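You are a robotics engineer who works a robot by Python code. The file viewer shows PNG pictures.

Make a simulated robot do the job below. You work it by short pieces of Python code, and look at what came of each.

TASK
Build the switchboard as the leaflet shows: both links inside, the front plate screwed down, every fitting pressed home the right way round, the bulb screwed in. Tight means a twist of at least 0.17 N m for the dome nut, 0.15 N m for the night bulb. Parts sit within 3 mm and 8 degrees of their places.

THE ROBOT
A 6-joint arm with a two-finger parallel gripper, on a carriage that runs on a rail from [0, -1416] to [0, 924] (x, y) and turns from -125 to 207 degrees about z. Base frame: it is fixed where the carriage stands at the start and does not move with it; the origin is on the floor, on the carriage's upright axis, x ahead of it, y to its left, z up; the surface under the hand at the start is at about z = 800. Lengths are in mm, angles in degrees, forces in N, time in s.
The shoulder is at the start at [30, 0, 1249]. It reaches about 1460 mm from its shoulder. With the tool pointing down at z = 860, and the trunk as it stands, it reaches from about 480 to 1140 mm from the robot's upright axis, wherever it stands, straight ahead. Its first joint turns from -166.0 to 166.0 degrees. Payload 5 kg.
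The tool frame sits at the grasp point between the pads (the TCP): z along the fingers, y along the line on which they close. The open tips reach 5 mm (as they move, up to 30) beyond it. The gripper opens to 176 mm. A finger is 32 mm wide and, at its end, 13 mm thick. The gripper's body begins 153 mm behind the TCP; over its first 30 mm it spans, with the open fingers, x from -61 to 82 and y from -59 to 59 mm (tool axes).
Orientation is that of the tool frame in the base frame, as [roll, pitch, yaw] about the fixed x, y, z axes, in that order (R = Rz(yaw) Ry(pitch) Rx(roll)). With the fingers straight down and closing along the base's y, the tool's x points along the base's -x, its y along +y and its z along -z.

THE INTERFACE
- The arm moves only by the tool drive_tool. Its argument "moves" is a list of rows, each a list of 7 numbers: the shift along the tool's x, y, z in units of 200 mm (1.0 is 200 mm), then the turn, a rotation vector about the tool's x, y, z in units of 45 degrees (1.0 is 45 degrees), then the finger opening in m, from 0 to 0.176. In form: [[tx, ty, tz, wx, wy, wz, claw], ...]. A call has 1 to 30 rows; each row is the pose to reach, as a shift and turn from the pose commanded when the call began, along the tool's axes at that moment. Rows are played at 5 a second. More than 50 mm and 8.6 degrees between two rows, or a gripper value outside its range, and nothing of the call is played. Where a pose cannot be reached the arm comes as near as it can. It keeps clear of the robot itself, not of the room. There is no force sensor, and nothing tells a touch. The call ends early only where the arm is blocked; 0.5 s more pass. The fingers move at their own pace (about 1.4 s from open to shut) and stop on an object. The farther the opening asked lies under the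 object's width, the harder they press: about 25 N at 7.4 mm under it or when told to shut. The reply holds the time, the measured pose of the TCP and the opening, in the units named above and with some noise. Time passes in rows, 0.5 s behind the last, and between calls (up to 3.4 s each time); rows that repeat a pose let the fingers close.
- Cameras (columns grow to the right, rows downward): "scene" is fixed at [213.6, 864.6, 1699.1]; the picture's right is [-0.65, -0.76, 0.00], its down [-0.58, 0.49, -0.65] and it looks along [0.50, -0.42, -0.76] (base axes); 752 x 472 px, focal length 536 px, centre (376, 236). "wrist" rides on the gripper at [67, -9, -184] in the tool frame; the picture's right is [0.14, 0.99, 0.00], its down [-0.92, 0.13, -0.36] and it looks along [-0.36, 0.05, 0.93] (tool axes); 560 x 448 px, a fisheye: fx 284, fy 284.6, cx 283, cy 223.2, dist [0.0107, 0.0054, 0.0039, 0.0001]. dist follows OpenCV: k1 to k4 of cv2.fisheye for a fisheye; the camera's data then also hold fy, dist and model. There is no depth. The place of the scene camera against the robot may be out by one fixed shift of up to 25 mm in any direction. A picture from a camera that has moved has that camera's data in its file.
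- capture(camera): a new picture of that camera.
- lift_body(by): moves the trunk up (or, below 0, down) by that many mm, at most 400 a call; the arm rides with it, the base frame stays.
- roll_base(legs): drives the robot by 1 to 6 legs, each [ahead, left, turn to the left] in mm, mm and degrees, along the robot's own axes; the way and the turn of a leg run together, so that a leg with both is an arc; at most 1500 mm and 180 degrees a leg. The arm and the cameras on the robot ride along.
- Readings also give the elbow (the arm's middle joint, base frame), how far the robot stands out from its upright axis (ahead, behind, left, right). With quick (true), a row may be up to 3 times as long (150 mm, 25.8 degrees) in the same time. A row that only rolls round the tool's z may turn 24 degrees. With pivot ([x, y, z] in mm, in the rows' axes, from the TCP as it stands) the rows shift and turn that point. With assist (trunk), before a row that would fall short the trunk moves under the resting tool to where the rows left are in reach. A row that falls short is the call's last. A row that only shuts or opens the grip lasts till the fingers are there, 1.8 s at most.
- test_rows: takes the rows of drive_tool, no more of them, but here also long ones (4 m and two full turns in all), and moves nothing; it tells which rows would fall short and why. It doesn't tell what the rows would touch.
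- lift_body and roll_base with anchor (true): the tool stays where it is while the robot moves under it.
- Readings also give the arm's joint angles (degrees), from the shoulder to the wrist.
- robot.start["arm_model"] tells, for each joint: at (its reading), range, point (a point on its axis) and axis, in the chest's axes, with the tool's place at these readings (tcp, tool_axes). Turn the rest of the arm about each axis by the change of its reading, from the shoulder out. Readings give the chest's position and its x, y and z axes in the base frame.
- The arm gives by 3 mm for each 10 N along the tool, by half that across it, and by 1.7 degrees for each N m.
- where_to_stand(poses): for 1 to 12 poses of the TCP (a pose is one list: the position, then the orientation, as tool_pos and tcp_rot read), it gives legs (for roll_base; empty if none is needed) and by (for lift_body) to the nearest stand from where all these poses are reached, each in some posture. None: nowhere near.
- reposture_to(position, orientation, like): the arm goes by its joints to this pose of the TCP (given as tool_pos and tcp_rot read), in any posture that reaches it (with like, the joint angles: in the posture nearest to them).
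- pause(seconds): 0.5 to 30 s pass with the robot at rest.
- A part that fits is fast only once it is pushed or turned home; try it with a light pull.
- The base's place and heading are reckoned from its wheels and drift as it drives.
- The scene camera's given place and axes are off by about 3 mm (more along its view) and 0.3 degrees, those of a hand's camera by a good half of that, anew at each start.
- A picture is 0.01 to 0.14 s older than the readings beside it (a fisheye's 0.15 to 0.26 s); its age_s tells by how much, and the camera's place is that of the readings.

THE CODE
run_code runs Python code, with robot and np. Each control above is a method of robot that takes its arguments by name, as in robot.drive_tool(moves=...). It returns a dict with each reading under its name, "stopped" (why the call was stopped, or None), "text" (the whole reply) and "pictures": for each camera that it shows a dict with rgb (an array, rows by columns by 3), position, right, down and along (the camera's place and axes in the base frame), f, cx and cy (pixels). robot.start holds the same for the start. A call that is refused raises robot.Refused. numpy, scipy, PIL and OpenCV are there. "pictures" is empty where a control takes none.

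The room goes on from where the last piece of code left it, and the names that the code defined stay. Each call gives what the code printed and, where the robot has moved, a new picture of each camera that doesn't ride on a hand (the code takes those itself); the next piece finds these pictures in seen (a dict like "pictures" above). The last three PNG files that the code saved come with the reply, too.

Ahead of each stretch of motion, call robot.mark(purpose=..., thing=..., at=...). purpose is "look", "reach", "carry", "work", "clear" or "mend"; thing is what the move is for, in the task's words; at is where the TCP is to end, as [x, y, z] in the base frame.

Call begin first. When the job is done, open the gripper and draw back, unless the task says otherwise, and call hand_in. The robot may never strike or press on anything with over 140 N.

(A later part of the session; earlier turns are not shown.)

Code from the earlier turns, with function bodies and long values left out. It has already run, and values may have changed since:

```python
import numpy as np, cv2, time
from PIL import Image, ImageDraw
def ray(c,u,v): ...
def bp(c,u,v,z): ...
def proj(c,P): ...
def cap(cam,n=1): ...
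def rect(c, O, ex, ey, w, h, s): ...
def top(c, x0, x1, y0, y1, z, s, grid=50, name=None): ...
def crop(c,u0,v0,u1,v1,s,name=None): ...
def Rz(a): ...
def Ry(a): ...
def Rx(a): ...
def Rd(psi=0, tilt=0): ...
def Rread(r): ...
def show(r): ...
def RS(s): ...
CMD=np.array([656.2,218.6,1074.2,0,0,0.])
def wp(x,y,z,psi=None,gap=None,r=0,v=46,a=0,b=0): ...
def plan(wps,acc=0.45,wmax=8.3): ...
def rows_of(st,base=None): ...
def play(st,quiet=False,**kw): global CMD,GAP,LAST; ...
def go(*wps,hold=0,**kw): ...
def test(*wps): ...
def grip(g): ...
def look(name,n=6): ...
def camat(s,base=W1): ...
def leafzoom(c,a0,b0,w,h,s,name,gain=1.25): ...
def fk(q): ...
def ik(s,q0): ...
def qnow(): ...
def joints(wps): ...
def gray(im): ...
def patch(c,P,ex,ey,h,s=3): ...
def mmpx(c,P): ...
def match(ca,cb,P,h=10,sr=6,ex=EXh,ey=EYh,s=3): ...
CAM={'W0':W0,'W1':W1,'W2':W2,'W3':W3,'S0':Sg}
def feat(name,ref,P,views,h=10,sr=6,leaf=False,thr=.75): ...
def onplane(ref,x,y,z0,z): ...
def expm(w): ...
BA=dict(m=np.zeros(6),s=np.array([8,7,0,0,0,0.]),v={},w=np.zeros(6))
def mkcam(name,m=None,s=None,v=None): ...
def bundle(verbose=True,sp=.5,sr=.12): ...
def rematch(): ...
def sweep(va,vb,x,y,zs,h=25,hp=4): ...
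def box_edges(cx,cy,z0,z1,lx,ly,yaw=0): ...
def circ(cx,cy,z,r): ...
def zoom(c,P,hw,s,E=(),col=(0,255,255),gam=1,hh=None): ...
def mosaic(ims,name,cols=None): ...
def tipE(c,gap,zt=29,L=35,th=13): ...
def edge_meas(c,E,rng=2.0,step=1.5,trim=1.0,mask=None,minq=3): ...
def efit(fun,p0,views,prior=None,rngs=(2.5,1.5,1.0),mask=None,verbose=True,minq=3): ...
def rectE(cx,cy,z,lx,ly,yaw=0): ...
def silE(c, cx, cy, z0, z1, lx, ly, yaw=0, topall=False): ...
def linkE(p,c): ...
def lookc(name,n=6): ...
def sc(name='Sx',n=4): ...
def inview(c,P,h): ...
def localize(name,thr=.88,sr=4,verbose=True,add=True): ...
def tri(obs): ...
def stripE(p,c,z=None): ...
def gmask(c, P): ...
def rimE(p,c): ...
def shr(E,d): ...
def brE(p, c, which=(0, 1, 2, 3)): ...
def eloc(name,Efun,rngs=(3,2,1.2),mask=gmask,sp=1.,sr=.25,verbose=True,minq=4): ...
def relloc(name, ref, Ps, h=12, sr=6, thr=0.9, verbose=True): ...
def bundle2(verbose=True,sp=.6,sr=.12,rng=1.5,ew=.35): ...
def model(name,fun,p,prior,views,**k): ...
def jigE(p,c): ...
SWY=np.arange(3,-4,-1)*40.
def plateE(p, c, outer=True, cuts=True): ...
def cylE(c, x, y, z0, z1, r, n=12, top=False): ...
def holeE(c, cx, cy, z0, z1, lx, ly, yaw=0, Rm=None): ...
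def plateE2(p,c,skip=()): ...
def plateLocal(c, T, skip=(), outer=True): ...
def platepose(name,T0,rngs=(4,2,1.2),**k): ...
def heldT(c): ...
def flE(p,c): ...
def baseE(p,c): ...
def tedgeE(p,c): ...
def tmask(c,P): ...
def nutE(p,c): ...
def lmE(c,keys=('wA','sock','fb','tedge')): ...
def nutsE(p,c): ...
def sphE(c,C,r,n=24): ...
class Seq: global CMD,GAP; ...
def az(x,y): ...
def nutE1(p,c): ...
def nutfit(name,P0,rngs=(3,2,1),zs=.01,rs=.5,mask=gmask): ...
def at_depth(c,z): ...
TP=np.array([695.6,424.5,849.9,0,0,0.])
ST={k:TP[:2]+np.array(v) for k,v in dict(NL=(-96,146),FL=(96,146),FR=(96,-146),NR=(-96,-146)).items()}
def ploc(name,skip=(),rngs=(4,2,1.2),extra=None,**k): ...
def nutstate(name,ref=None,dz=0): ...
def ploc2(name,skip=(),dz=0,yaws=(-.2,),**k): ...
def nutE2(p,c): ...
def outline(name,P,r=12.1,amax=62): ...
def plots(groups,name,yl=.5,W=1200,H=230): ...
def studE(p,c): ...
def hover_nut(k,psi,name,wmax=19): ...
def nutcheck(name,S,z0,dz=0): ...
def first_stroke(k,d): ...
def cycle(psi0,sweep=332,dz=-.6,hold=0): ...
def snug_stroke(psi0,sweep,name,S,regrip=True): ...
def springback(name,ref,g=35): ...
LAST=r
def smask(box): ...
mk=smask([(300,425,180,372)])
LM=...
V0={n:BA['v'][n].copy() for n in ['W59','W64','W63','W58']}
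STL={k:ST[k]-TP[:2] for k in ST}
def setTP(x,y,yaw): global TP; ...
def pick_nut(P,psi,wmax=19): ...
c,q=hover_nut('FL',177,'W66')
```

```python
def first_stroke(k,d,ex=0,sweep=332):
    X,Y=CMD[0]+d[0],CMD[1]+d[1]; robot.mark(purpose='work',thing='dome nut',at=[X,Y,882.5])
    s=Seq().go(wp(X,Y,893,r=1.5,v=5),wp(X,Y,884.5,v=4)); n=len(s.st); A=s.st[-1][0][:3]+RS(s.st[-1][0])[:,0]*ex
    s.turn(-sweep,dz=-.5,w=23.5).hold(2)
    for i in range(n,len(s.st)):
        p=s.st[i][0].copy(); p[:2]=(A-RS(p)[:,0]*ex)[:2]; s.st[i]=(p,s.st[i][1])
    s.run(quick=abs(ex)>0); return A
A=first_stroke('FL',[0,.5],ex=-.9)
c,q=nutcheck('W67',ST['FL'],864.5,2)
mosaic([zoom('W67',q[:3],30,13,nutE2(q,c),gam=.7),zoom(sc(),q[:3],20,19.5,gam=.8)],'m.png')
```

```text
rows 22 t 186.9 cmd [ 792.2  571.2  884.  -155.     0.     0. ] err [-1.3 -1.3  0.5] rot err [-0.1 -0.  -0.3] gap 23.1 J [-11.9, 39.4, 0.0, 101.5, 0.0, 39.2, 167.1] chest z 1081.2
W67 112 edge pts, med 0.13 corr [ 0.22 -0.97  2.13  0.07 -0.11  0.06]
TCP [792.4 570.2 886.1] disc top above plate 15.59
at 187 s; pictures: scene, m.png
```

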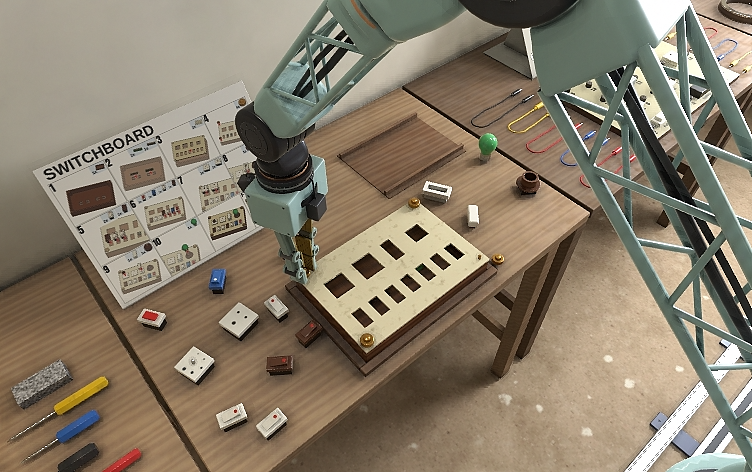

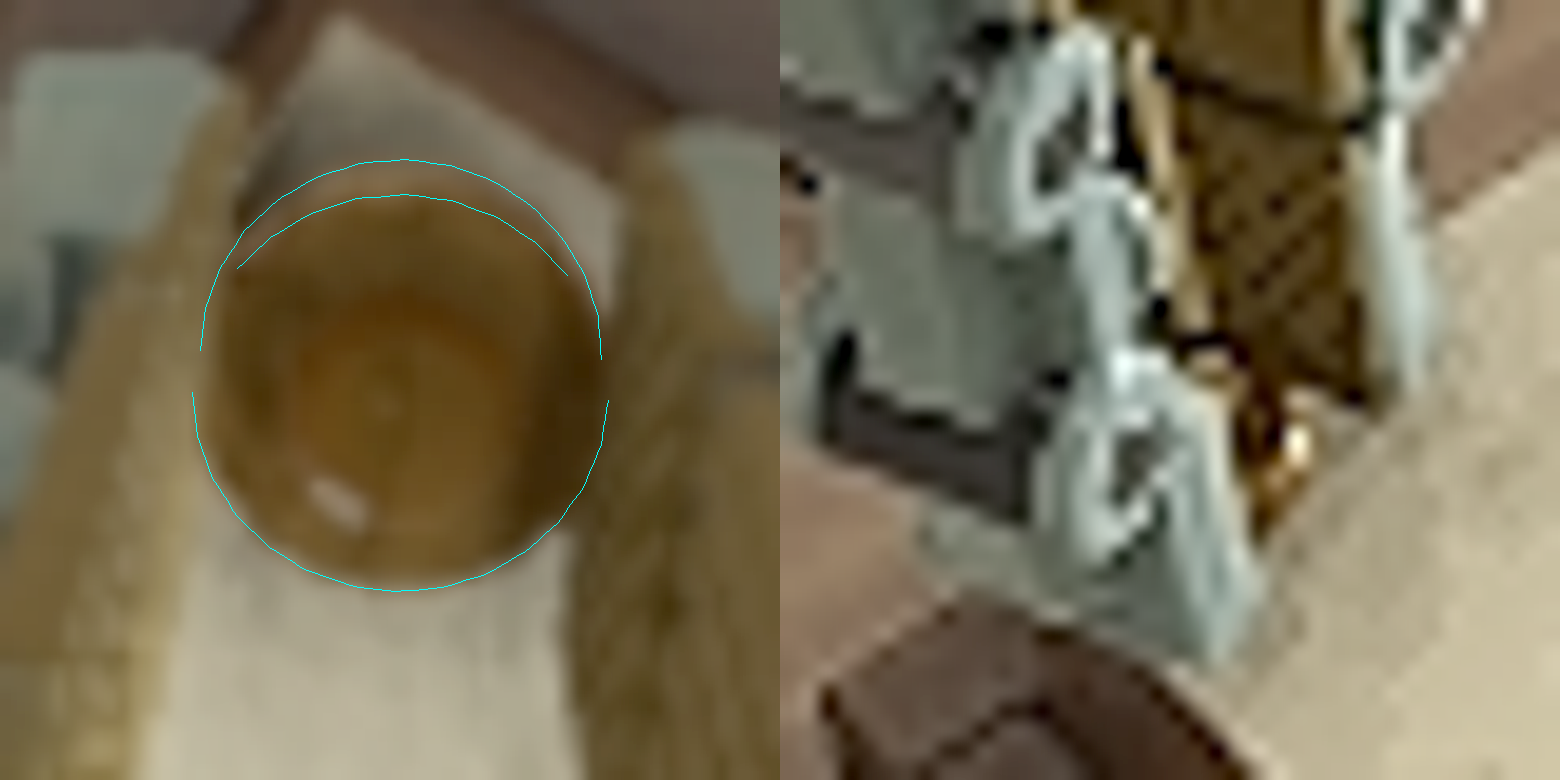

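```python
def cycle(psi0,sweep=332,dz=-.6,hold=0,xy=None,snug=False):
    s=Seq().grip(33); n=len(s.st); s.turn(psi0-CMD[3],w=23.5)
    if xy is not None:
        m=len(s.st)-n
        for i in range(m): p=s.st[n+i][0].copy(); p[:2]=CMD[:2]+(np.array(xy)-CMD[:2])*(i+1)/m; s.st[n+i]=(p,33)
    s.grip(15).run(quiet=True,quick=xy is not None)
    s=Seq().turn(-sweep,dz=dz,w=23.5)
    if hold: s.hold(hold)
    if snug: e=s.st[-1][0]; s.st+=[(e+np.array([0,0,0,-d,0,0]),15) for d in (.7,1.4,2.1,2.8)]
    return s.run()
cycle(177,dz=-.5,xy=[791.9,570.7]); cycle(177,dz=-.5); cycle(177,dz=-.4,hold=2)
c,q=nutcheck('W68',ST['FL'],862,0)
cycle(177,sweep=329.5,dz=0,hold=1,snug=True)
c,q=nutcheck('W69',ST['FL'],861.5,0)
```

```text
rows 16 t 196.7 cmd [ 791.9  570.7  883.5 -155.     0.     0. ] err [ 0.9 -0.2  0.6] rot err [-0.2  0.1 -0.3] gap 25.2 J [-12.0, 39.5, 0.0, 101.4, -0.3, 39.2, 167.4] chest z 1081.2
rows 16 t 206.3 cmd [ 791.9  570.7  883.  -155.     0.     0. ] err [-0.3 -2.  -1.2] rot err [ 0.2  0.1 -0. ] gap 24.7 J [-11.8, 39.5, 0.0, 101.6, 0.3, 38.8, 166.5] chest z 1081.2
rows 18 t 216.2 cmd [ 791.9  570.7  882.6 -155.     0.     0. ] err [ 0.5 -0.5 -0.7] rot err [-0.1 -0.2 -0. ] gap 23.2 J [-12.0, 39.5, 0.0, 101.7, -0.2, 38.7, 167.0] chest z 1081.2
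W68 108 edge pts, med 0.15 corr [ 0.3  -0.6   0.66  0.02 -0.18  0.32]
TCP [792.2 570.1 883.3] disc top above plate 12.78
rows 21 t 226.8 cmd [ 791.9  570.7  882.6 -155.3    0.     0. ] err [ 0.4 -0.8 -0.5] rot err [0.1 0.  0. ] gap 23.5 J [-11.8, 39.5, 0.0, 101.5, 0.1, 39.1, 166.8] chest z 1081.2
W69 104 edge pts, med 0.12 corr [-0.26 -0.81  0.97  0.08 -0.1   1.07]
TCP [791.6 569.9 883.6] disc top above plate 12.79
at 227 s; pictures: scene
```

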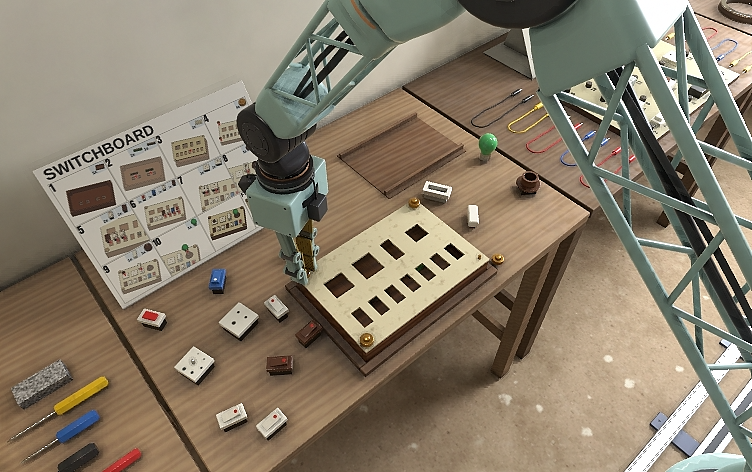

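```python
robot.mark(purpose='clear',thing='dome nut',at=[CMD[0],CMD[1],918])
Seq().grip(35).hold().run(); lookc('W70',8)
def plp(): return [[*(TP[:2]+(Rz(TP[5])@[x,y,0])[:2]),849.9] for x,y in [(-30,y) for y in SWY]+[(-70,y) for y in SWY]+[(12,86),(57,86),(12,130),(57,130),(10,13),(60,13),(10,59),(60,59),(9,-16),(61,-16),(9,-40),(61,-40),(110,160),(110,-160),(-110,160),(-110,-160),(80,-60),(85,-90),(110,-100),(110,-40),(110,40),(110,100),(0,-160),(40,-160),(0,160),(60,160)]]
LF=[[990,y,801] for y in (470,560,660)]
for n in ['W67','W69','W70']:
    v=BA['v'][n].copy() if n in BA['v'] else None
    c=relloc(n,'W68',plp()+LM+[[1011,616,848],[1003,591,835]],h=8,sr=8,thr=.88)
    P=np.array([*ST['FL'],862.5]); out=[]
    for off,h in [(0,7),(9,6)]:
        Q=P-c['toolR'][:,0]*off; uv,qq=match(CAM['W68'],c,Q,h=h,sr=3)
        if uv is not None: out.append((round(float(-(bp(c,*uv,862.5)-Q)@c['toolR'][:,0]/.34),2),round(float(qq),2)))
    print('   nut height change',out)
crop(CAM['W70'],0,0,560,448,2.4,'w.png')
```

```text
rows 2 t 227.5 cmd [ 791.9  570.7  882.6 -155.3    0.     0. ] err [ 0.4 -0.8 -0.6] rot err [0.1 0.  0. ] gap 35.1 J [-11.8, 39.5, 0.0, 101.5, 0.1, 39.1, 166.9] chest z 1081.2
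W67 13 patches med 0.11 give vs W68 [-0.49 -0.07  1.53  0.    0.19 -0.14] moved [-0.22  0.39  2.93]
   nut height change [(4.27, 0.97), (4.59, 0.99)]
W69 13 patches med 0.11 give vs W68 [-0.18 -0.28  0.36  0.13  0.25  0.72] moved [-0.18 -0.28  0.36]
   nut height change [(-0.12, 0.9), (-0.47, 0.97)]
W70 12 patches med 0.11 give vs W68 [-0.14 -0.28  0.26  0.13  0.31 -0.32] moved [-0.14 -0.28  0.26]
   nut height change [(-1.05, 0.72), (0.02, 0.93)]
at 228 s; pictures: scene, w.png
```

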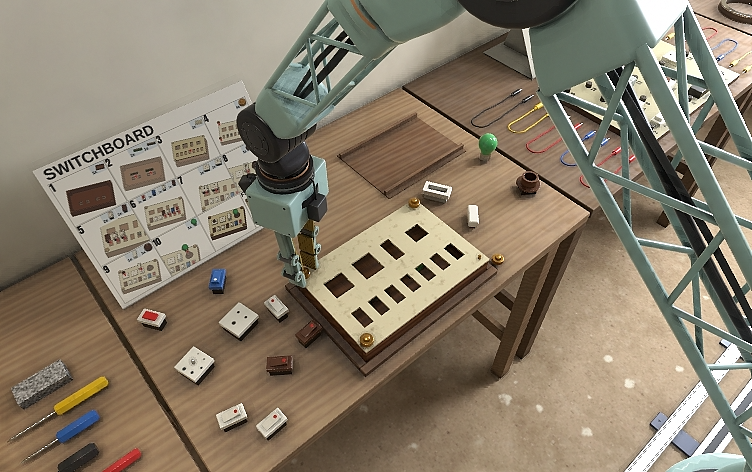

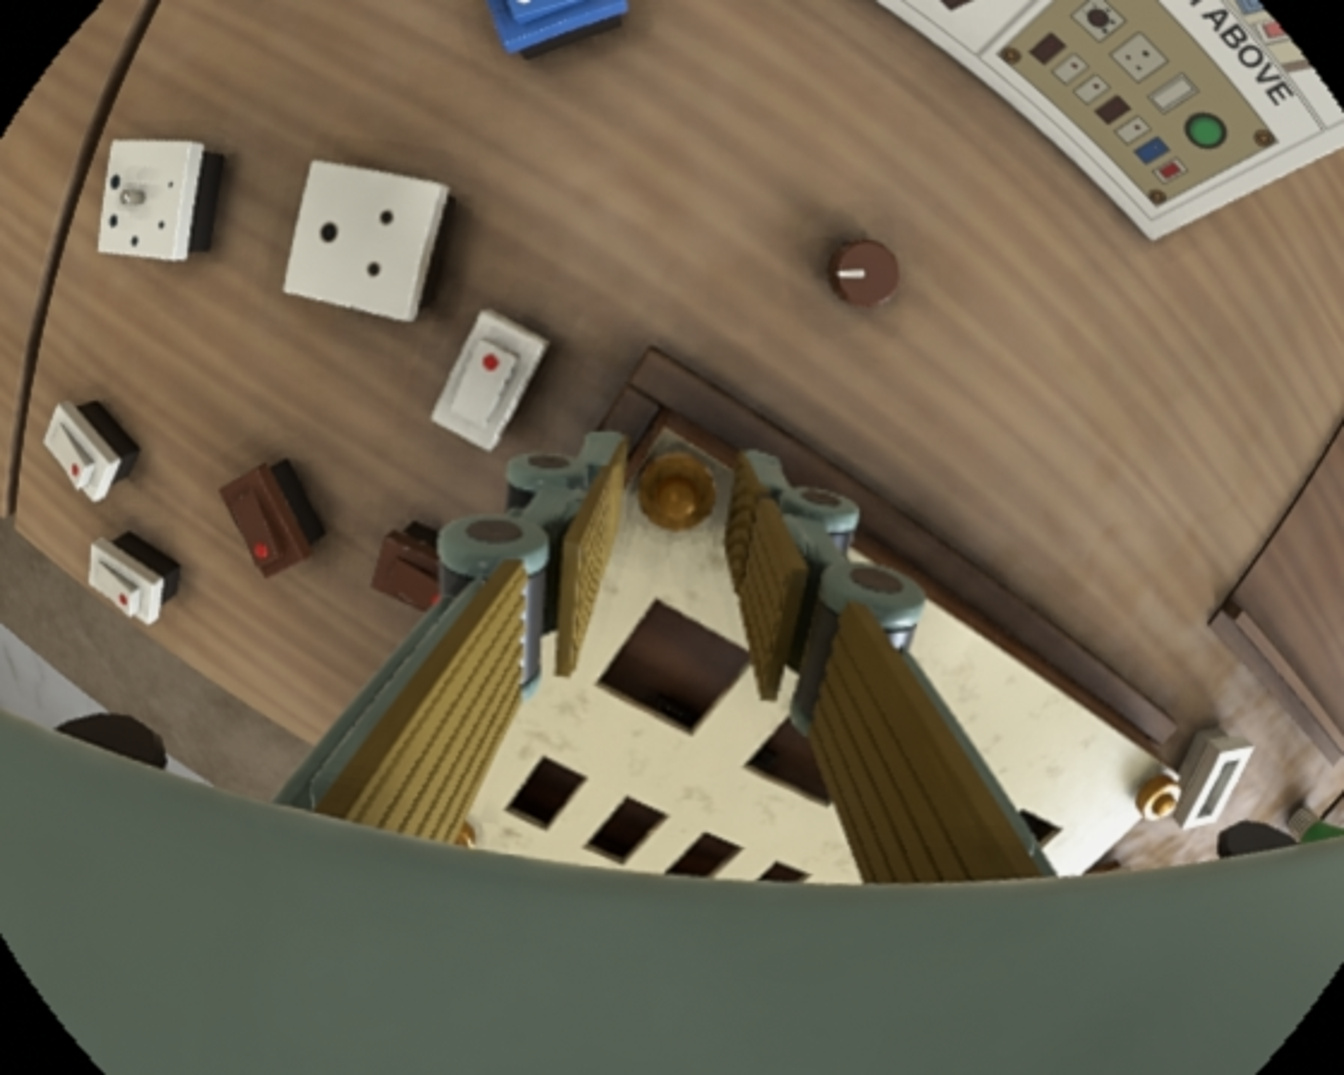

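```python
pick_nut([591.0,223.0],90,wmax=21)
c=lookc('W71'); crop(c,0,0,560,448,2.2,'w.png')
assert 22<LAST['finger_gap']<26
c,q=hover_nut('NR',153,'W72')
```

```text
rows 18 t 232.8 cmd [591. 223. 834.  90.   0.   0.] err [-1.  -1.2  0.6] rot err [-0.1  0.2 -0. ] gap 23.0 J [18.3, 33.5, 0.0, 127.5, -0.8, 19.2, -107.8] chest z 1081.2
rows 9 t 235.0 cmd [599.5 278.1 898.  153.    0.    0. ] err [-0.5 -0.8  1. ] rot err [ 0.2 -0.1  0. ] gap 23.0 J [13.2, 27.5, 0.0, 126.8, 0.5, 25.8, -166.8] chest z 1081.2
W72 851 edge pts, med 0.11 corr [-0.83 -0.39 -0.53  0.26  0.02  0.05]
fit [598.31 277.83 875.27  12.13   8.35] sd [0.07 0.08 0.01 0.05 0.28] [(30, 0.2)]
held [-0.4  0.1 22.2] to go [1.2 0.2]
at 235 s; pictures: scene, w.png, m.png
```

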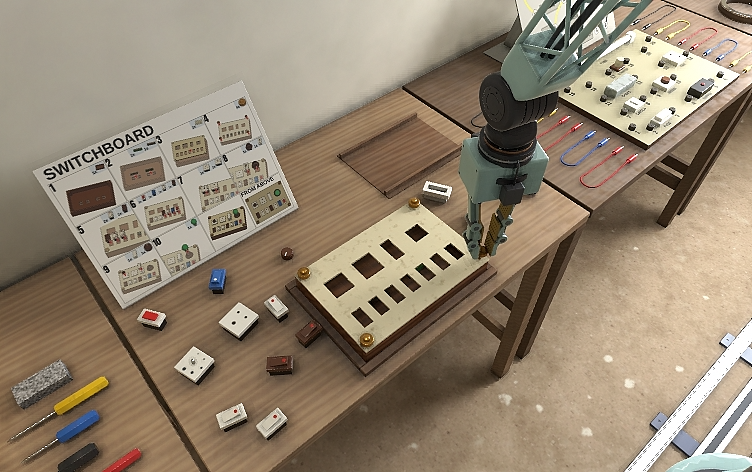

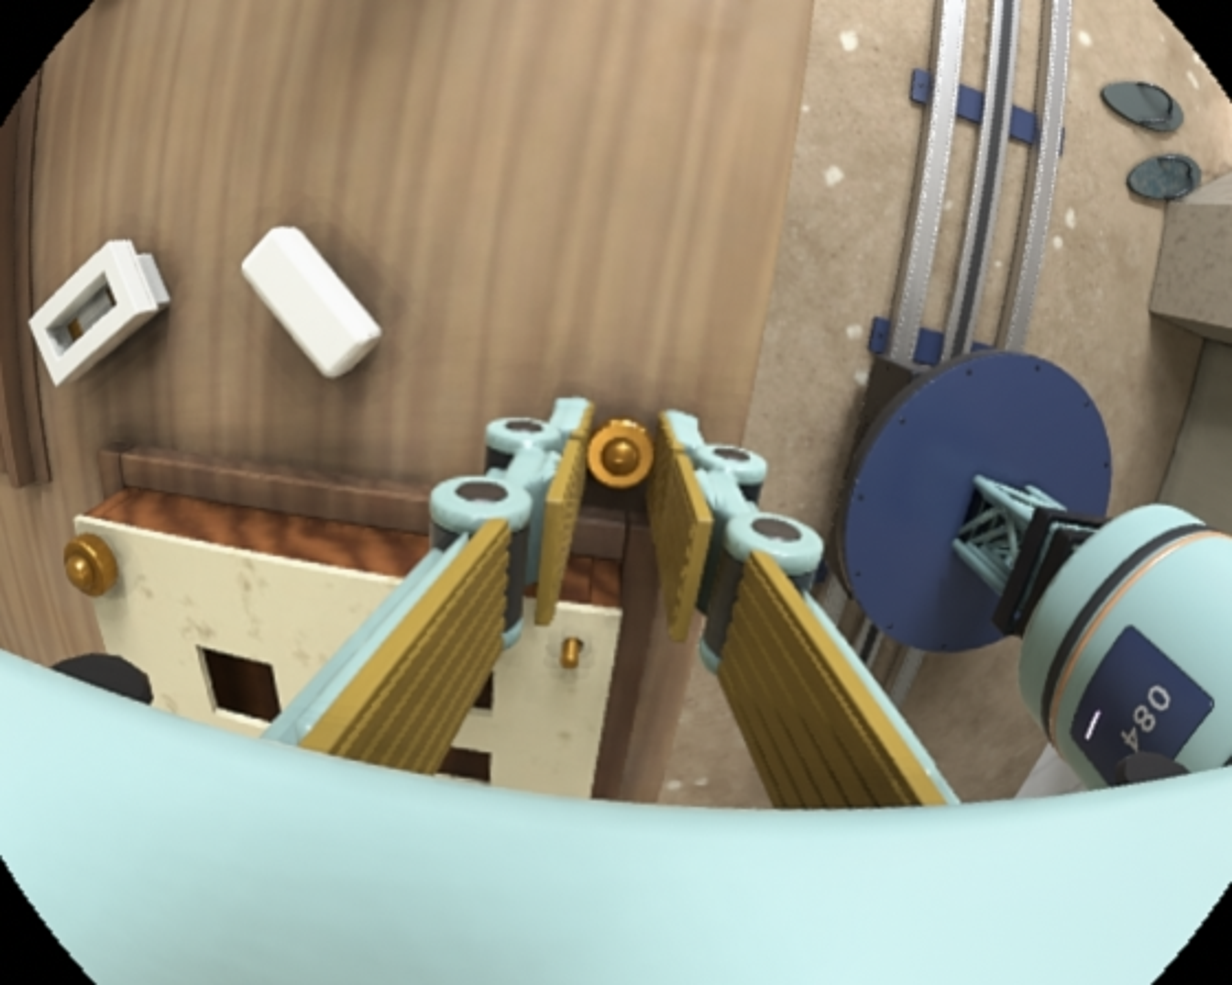

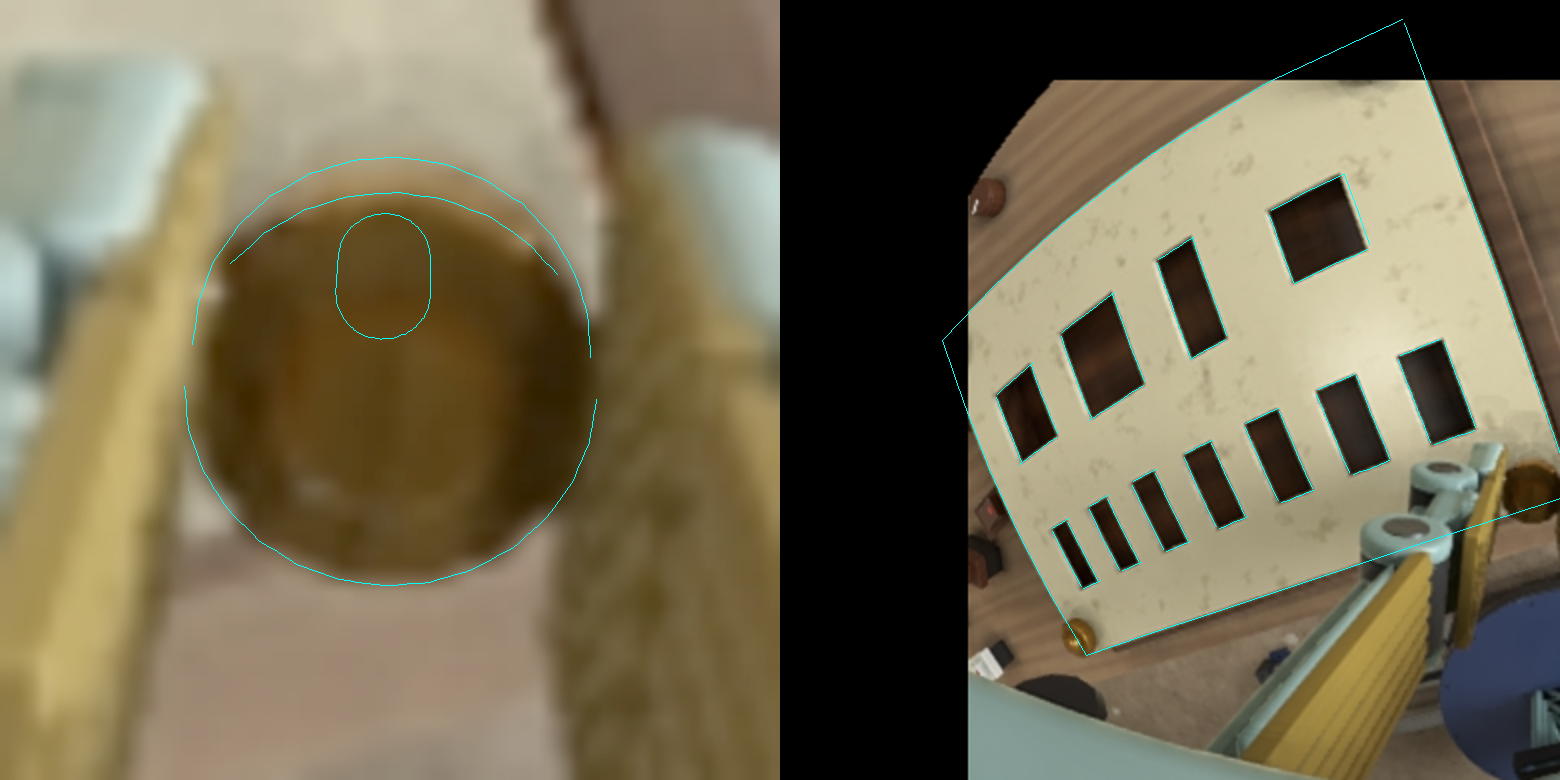

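```python
A=first_stroke('NR',[.9,.3])
c,q=nutcheck('W73',ST['NR'],864.5,2)
mosaic([zoom('W73',q[:3],30,13,nutE2(q,c),gam=.7),zoom(sc(),q[:3],20,19.5,gam=.8)],'m.png')
```

```text
rows 22 t 240.2 cmd [ 600.4  278.4  884.  -179.     0.     0. ] err [-1.5 -0.1  2.3] rot err [-0.   0.1  0.1] gap 23.0 J [13.0, 28.7, 0.0, 127.0, 0.0, 24.4, 165.8] chest z 1081.2
W73 869 edge pts, med 0.13 corr [-0.6   0.15  1.61  0.09  0.1   0.23]
TCP [599.9 278.5 885.6] disc top above plate 14.21
at 240 s; pictures: scene, m.png
```

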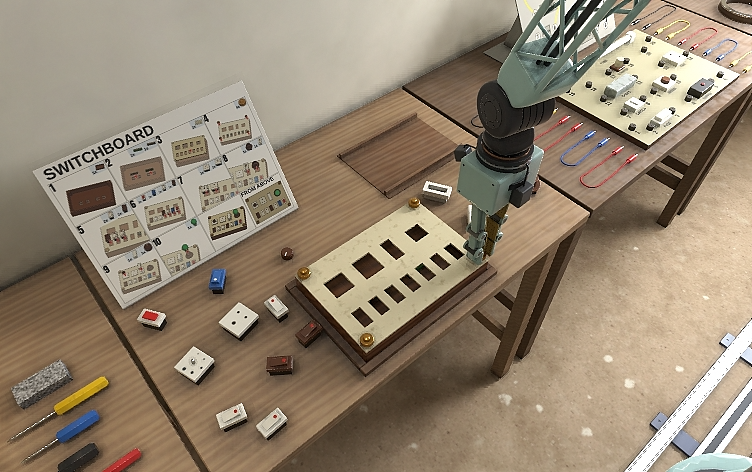

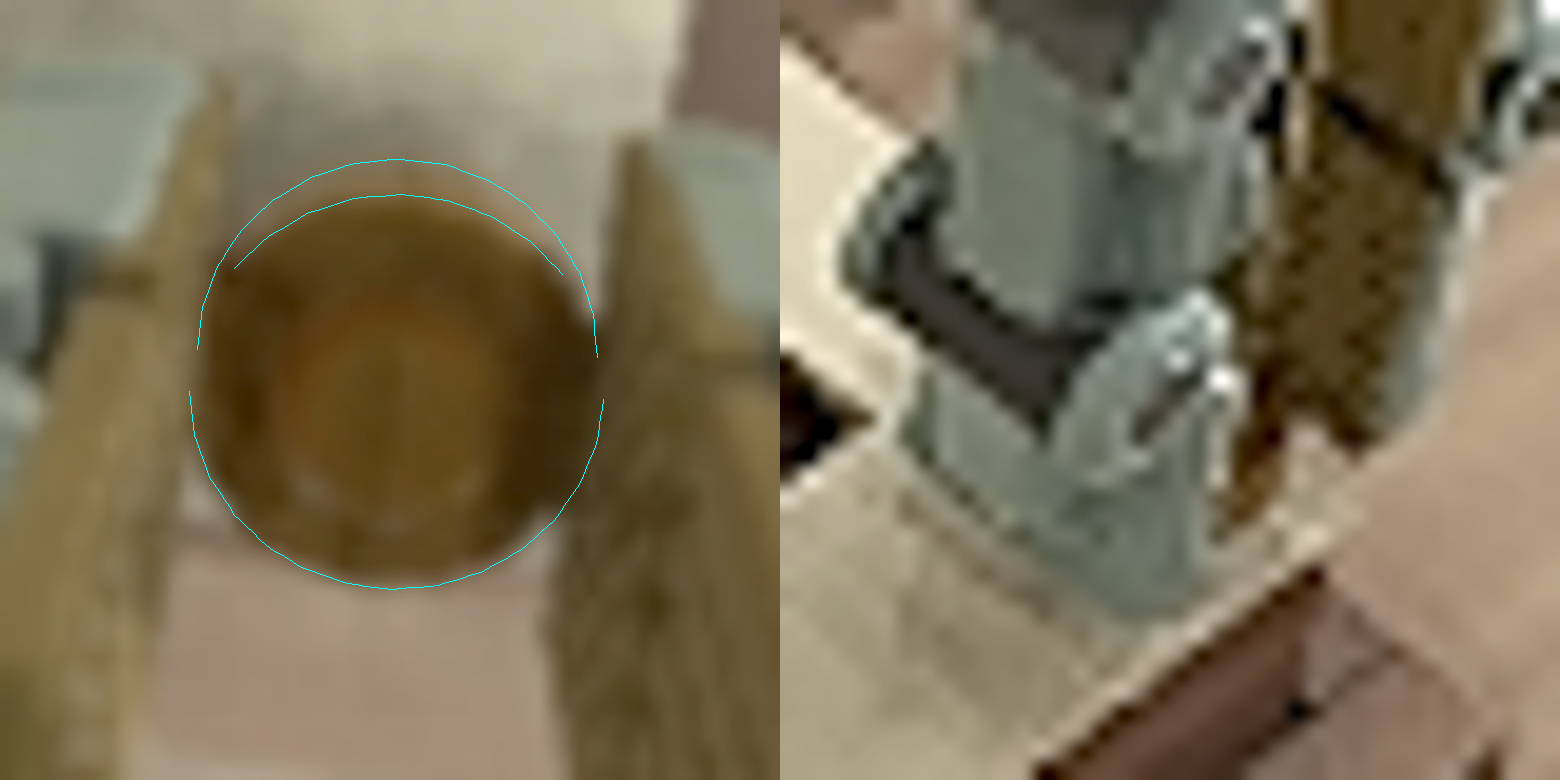

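```python
cycle(153,dz=-.5); cycle(153,dz=-.5); cycle(153,dz=-.4,hold=2)
c,q=nutcheck('W74',ST['NR'],862,0)
cycle(153,sweep=329.5,dz=0,hold=1,snug=True)
c,q=nutcheck('W75',ST['NR'],861.5,0)
robot.mark(purpose='clear',thing='dome nut',at=[CMD[0],CMD[1],918])
Seq().grip(35).hold().run()
c,q=nutcheck('W76',ST['NR'],861.5,0)
```

```text
rows 16 t 250.6 cmd [ 600.4  278.4  883.5 -179.     0.     0. ] err [-0.1 -0.8  0. ] rot err [-0.1  0.2  0. ] gap 24.7 J [13.0, 29.0, 0.0, 126.9, -0.3, 24.3, 166.2] chest z 1081.2
rows 16 t 260.9 cmd [ 600.4  278.4  883.  -179.     0.     0. ] err [-0. -2.  0.] rot err [-0.3  0.1  0. ] gap 24.7 J [12.9, 28.8, 0.0, 127.1, -0.4, 24.1, 166.4] chest z 1081.2
rows 18 t 271.9 cmd [ 600.4  278.4  882.6 -179.     0.     0. ] err [-1.  -1.1 -0.5] rot err [-0.  -0.  -0.1] gap 23.4 J [13.0, 29.0, 0.0, 127.2, 0.1, 23.8, 165.8] chest z 1081.2
W74 883 edge pts, med 0.13 corr [-0.84  0.23 -1.18  0.01  0.04 -0.33]
TCP [599.6 278.6 881.4] disc top above plate 11.55
rows 21 t 283.1 cmd [ 600.4  278.4  882.6 -179.3    0.     0. ] err [ 0.4 -1.  -0.4] rot err [ 0.2 -0.2 -0.2] gap 23.4 J [13.1, 28.9, 0.0, 127.1, 0.4, 23.9, 165.8] chest z 1081.2
W75 880 edge pts, med 0.13 corr [-0.82  0.19 -0.54  0.04  0.12  0.16]
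TCP [599.6 278.6 882.1] disc top above plate 10.99
rows 2 t 284.0 cmd [ 600.4  278.4  882.6 -179.3    0.     0. ] err [ 0.4 -1.  -0.4] rot err [ 0.1  0.1 -0.3] gap 34.7 J [13.1, 29.0, 0.0, 127.0, 0.2, 24.1, 166.1] chest z 1081.2
W76 886 edge pts, med 0.12 corr [-0.83  0.18 -0.46  0.04  0.17 -0.33]
TCP [599.6 278.5 882.1] disc top above plate 11.20
at 284 s; pictures: scene
```

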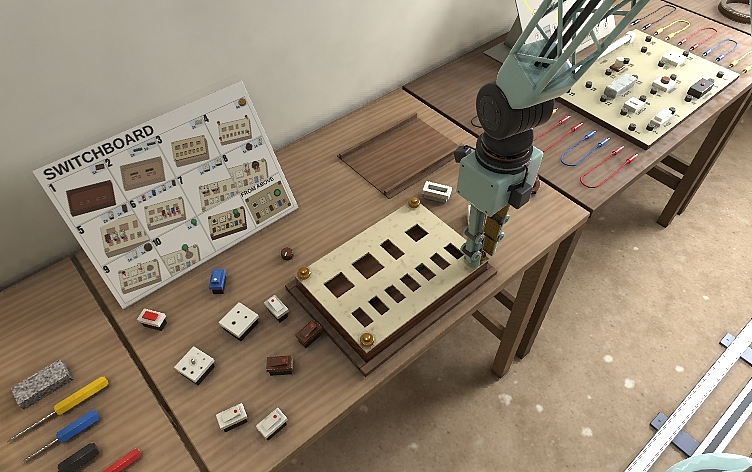

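```python
c=sc('S77',6)
Image.fromarray(c['rgb'].astype(np.uint8)).resize((1504,944),Image.LANCZOS).save('s.png')
top(c,540,980,560,900,829,3,name='t.png')
print(LAST['joint angles'],LAST['tool_pos'],LAST.keys())
import os; print(sorted(os.listdir('.')))
```

```text
[13.1, 29.0, 0.0, 127.0, 0.2, 24.1, 166.1] [600.8, 277.4, 882.2] dict_keys(['stopped', 'text', 'clock', 'tool_pos', 'tcp_rot', 'finger_gap', 'joint angles', 'elbow', "joints allow a turn about the tool's z of", 'trunk travel left (down, up)', 'robot x, y, heading', 'stands out', 'chest position', 'chest axes', 'pictures'])
['.link', '.mark', '.new', '.shown', 'box.png', 'g.png', 'l1.png', 'l2.png', 'l3.png', 'leaf.png', 'm.png', 'm2.png', 'm3.png', 'now.json', 'p.png', 'pics', 'printed.txt', 's.png', 's0.png', 'sim.png', 't.png', 'top.png', 'top1.png', 'top2.png', 'w.png', 'w0.png', 'w0a.png', 'w0b.png']
at 284 s; pictures: s.png, t.png
```

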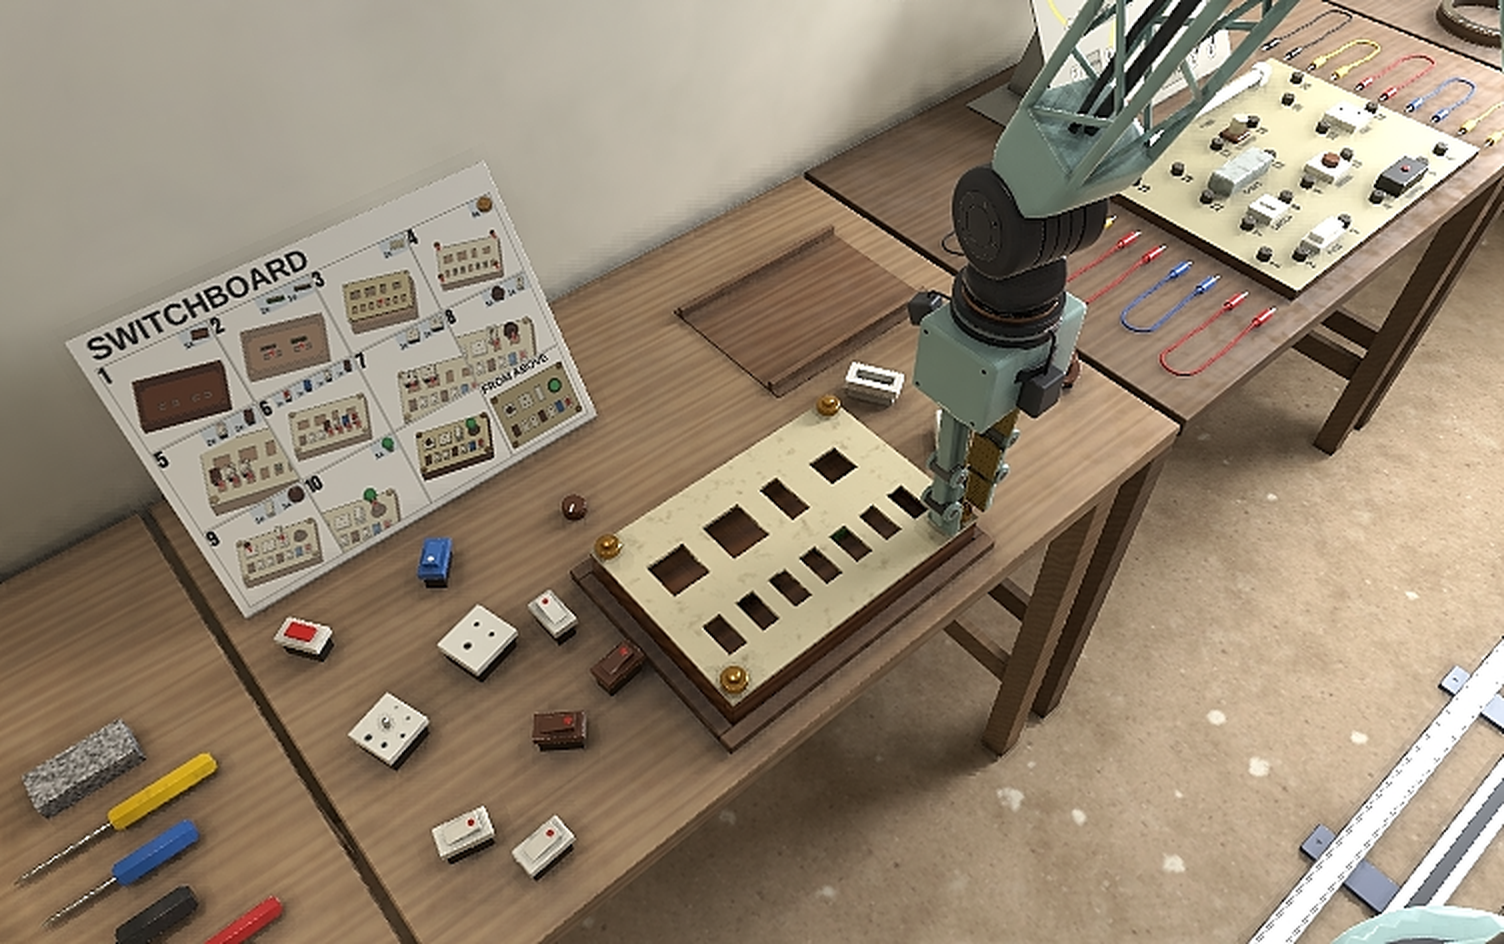

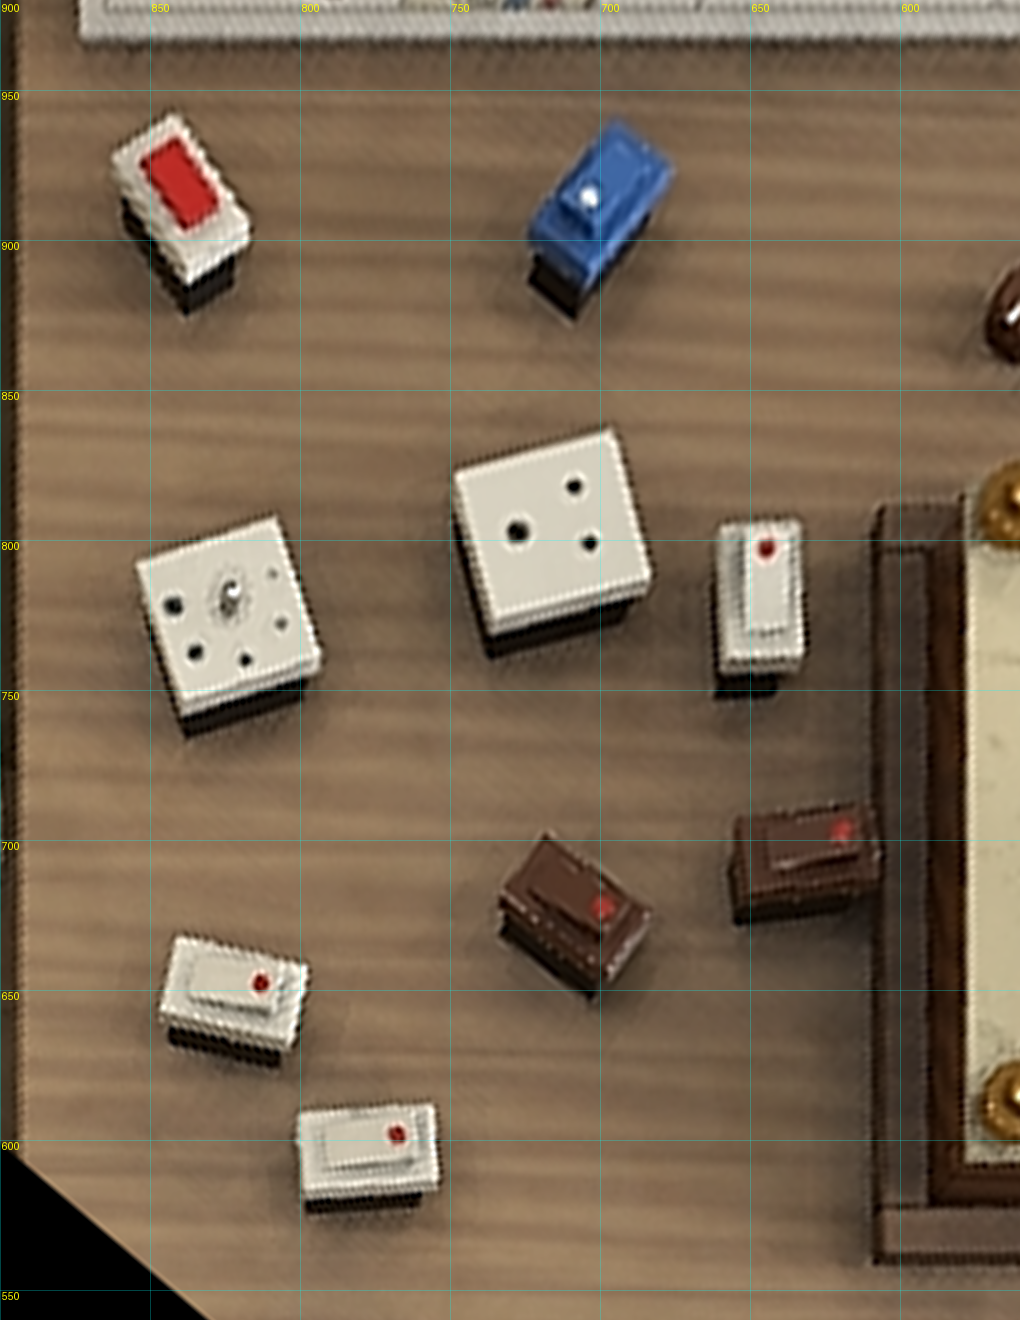

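View leaf.png

```text
The path leaf.png is not an absolute path, it should start with `/`. Maybe you meant /leaf.png?
```

```python
import os; print(os.getcwd())
for n in ['W64','W70','W6','W21','W0','W2','W3','W4','W5','W13']:
    c=CAM[n]; print(n,c['position'],c['cmd'], c.get('gap'))
ims=[Image.fromarray(CAM[n]['rgb'].astype(np.uint8)) for n in ['W64','W70','W6','W21','W3','W4']]
mosaic(ims,'m.png',3)
```

```text
/workdir/runs/start0
W64 [ 652.8  610.6 1066.8] [ 599.9  570.5  882.6 -150.3    0.     0. ] 35.5
W70 [ 848.4  603.7 1068.1] [ 791.9  570.7  882.6 -155.3    0.     0. ] 35.1
W6 [ 673.8  551.4 1043.1] [682.2 486.5 858.  -90.    0.    0. ] 16.3
W21 [ 659.4  416.8 1073.4] [724.4 424.  888.5   0.    0.    0. ] 28.1
W0 [ 591.1 -199.4 1258.4] [ 656.2 -191.2 1074.2    0.     0.     0. ] None
W2 [ 848.7  635.8 1075.6] [1018.  645.  975.    0.    0.  -40.] 175.9
W3 [ 938.2  582.4 1068.6] [945. 516. 885. -90.   0.   0.] 36.5
W4 [ 934.7  580.5 1018.3] [943.9 515.8 834.5 -88.3   0.    0. ] 36.5
W5 [ 933.9  580.  1018.1] [943.9 515.8 834.5 -88.3   0.    0. ] 16.3
W13 [ 897.3  480.5 1043. ] [906.6 415.9 858.  -88.3   0.    0. ] 33.9
at 284 s; pictures: m.png
```

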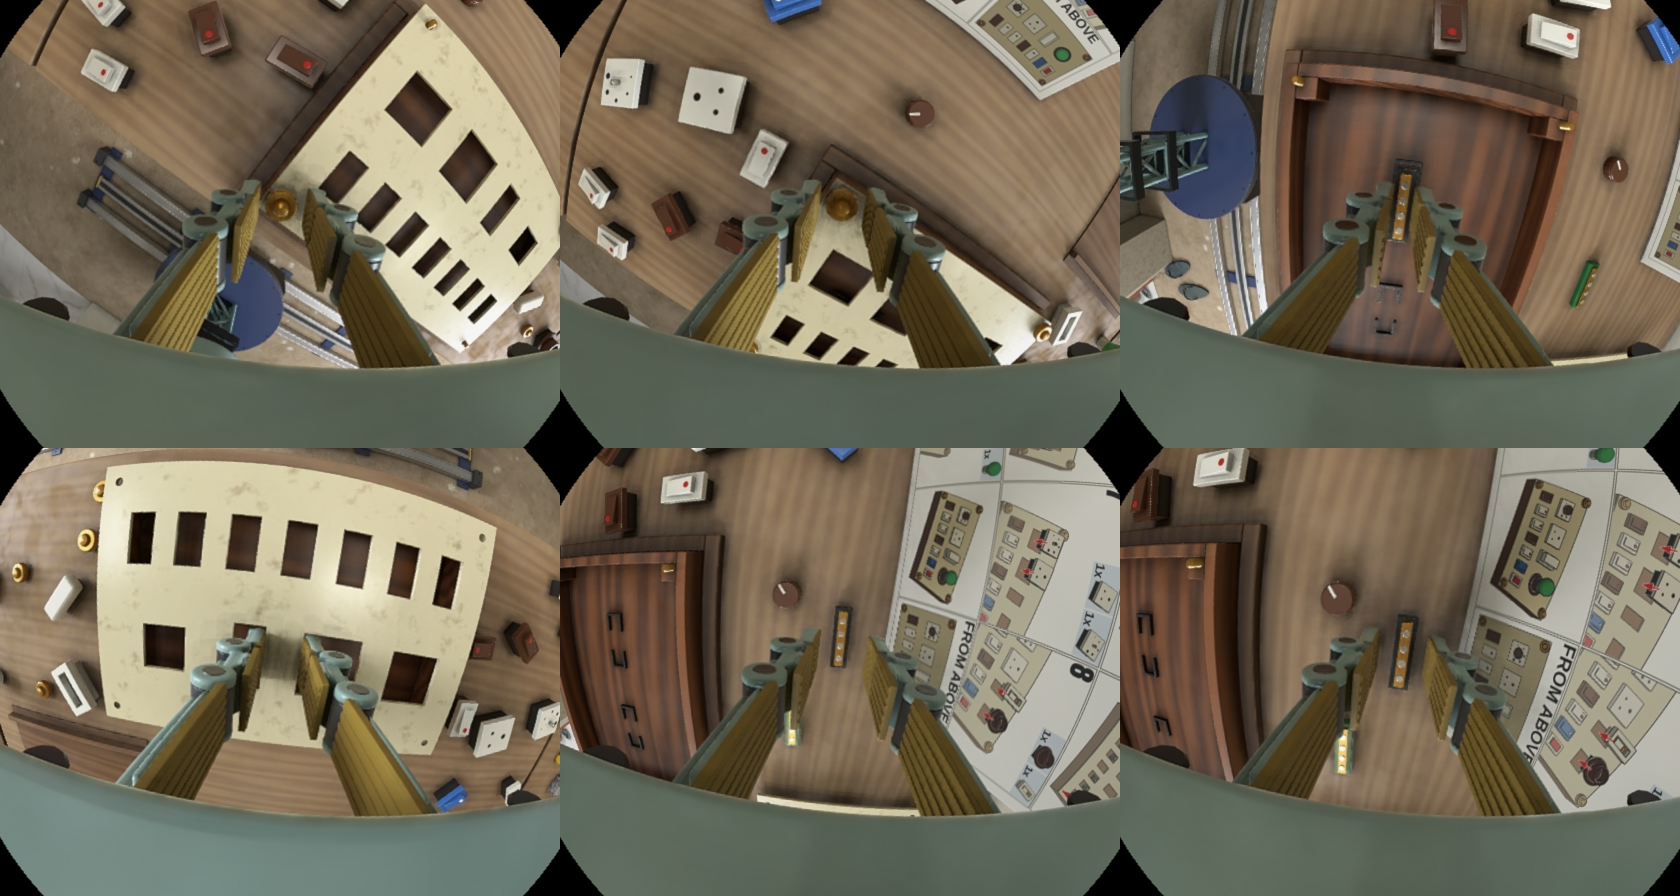

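```python
leafzoom(CAM['W2'],0,0,430,310,4,'leaf.png')
Image.fromarray(CAM['W2']['rgb'].astype(np.uint8)).resize((1680,1344),Image.LANCZOS).save('w.png')
```

```text
at 284 s; pictures: leaf.png, w.png
```

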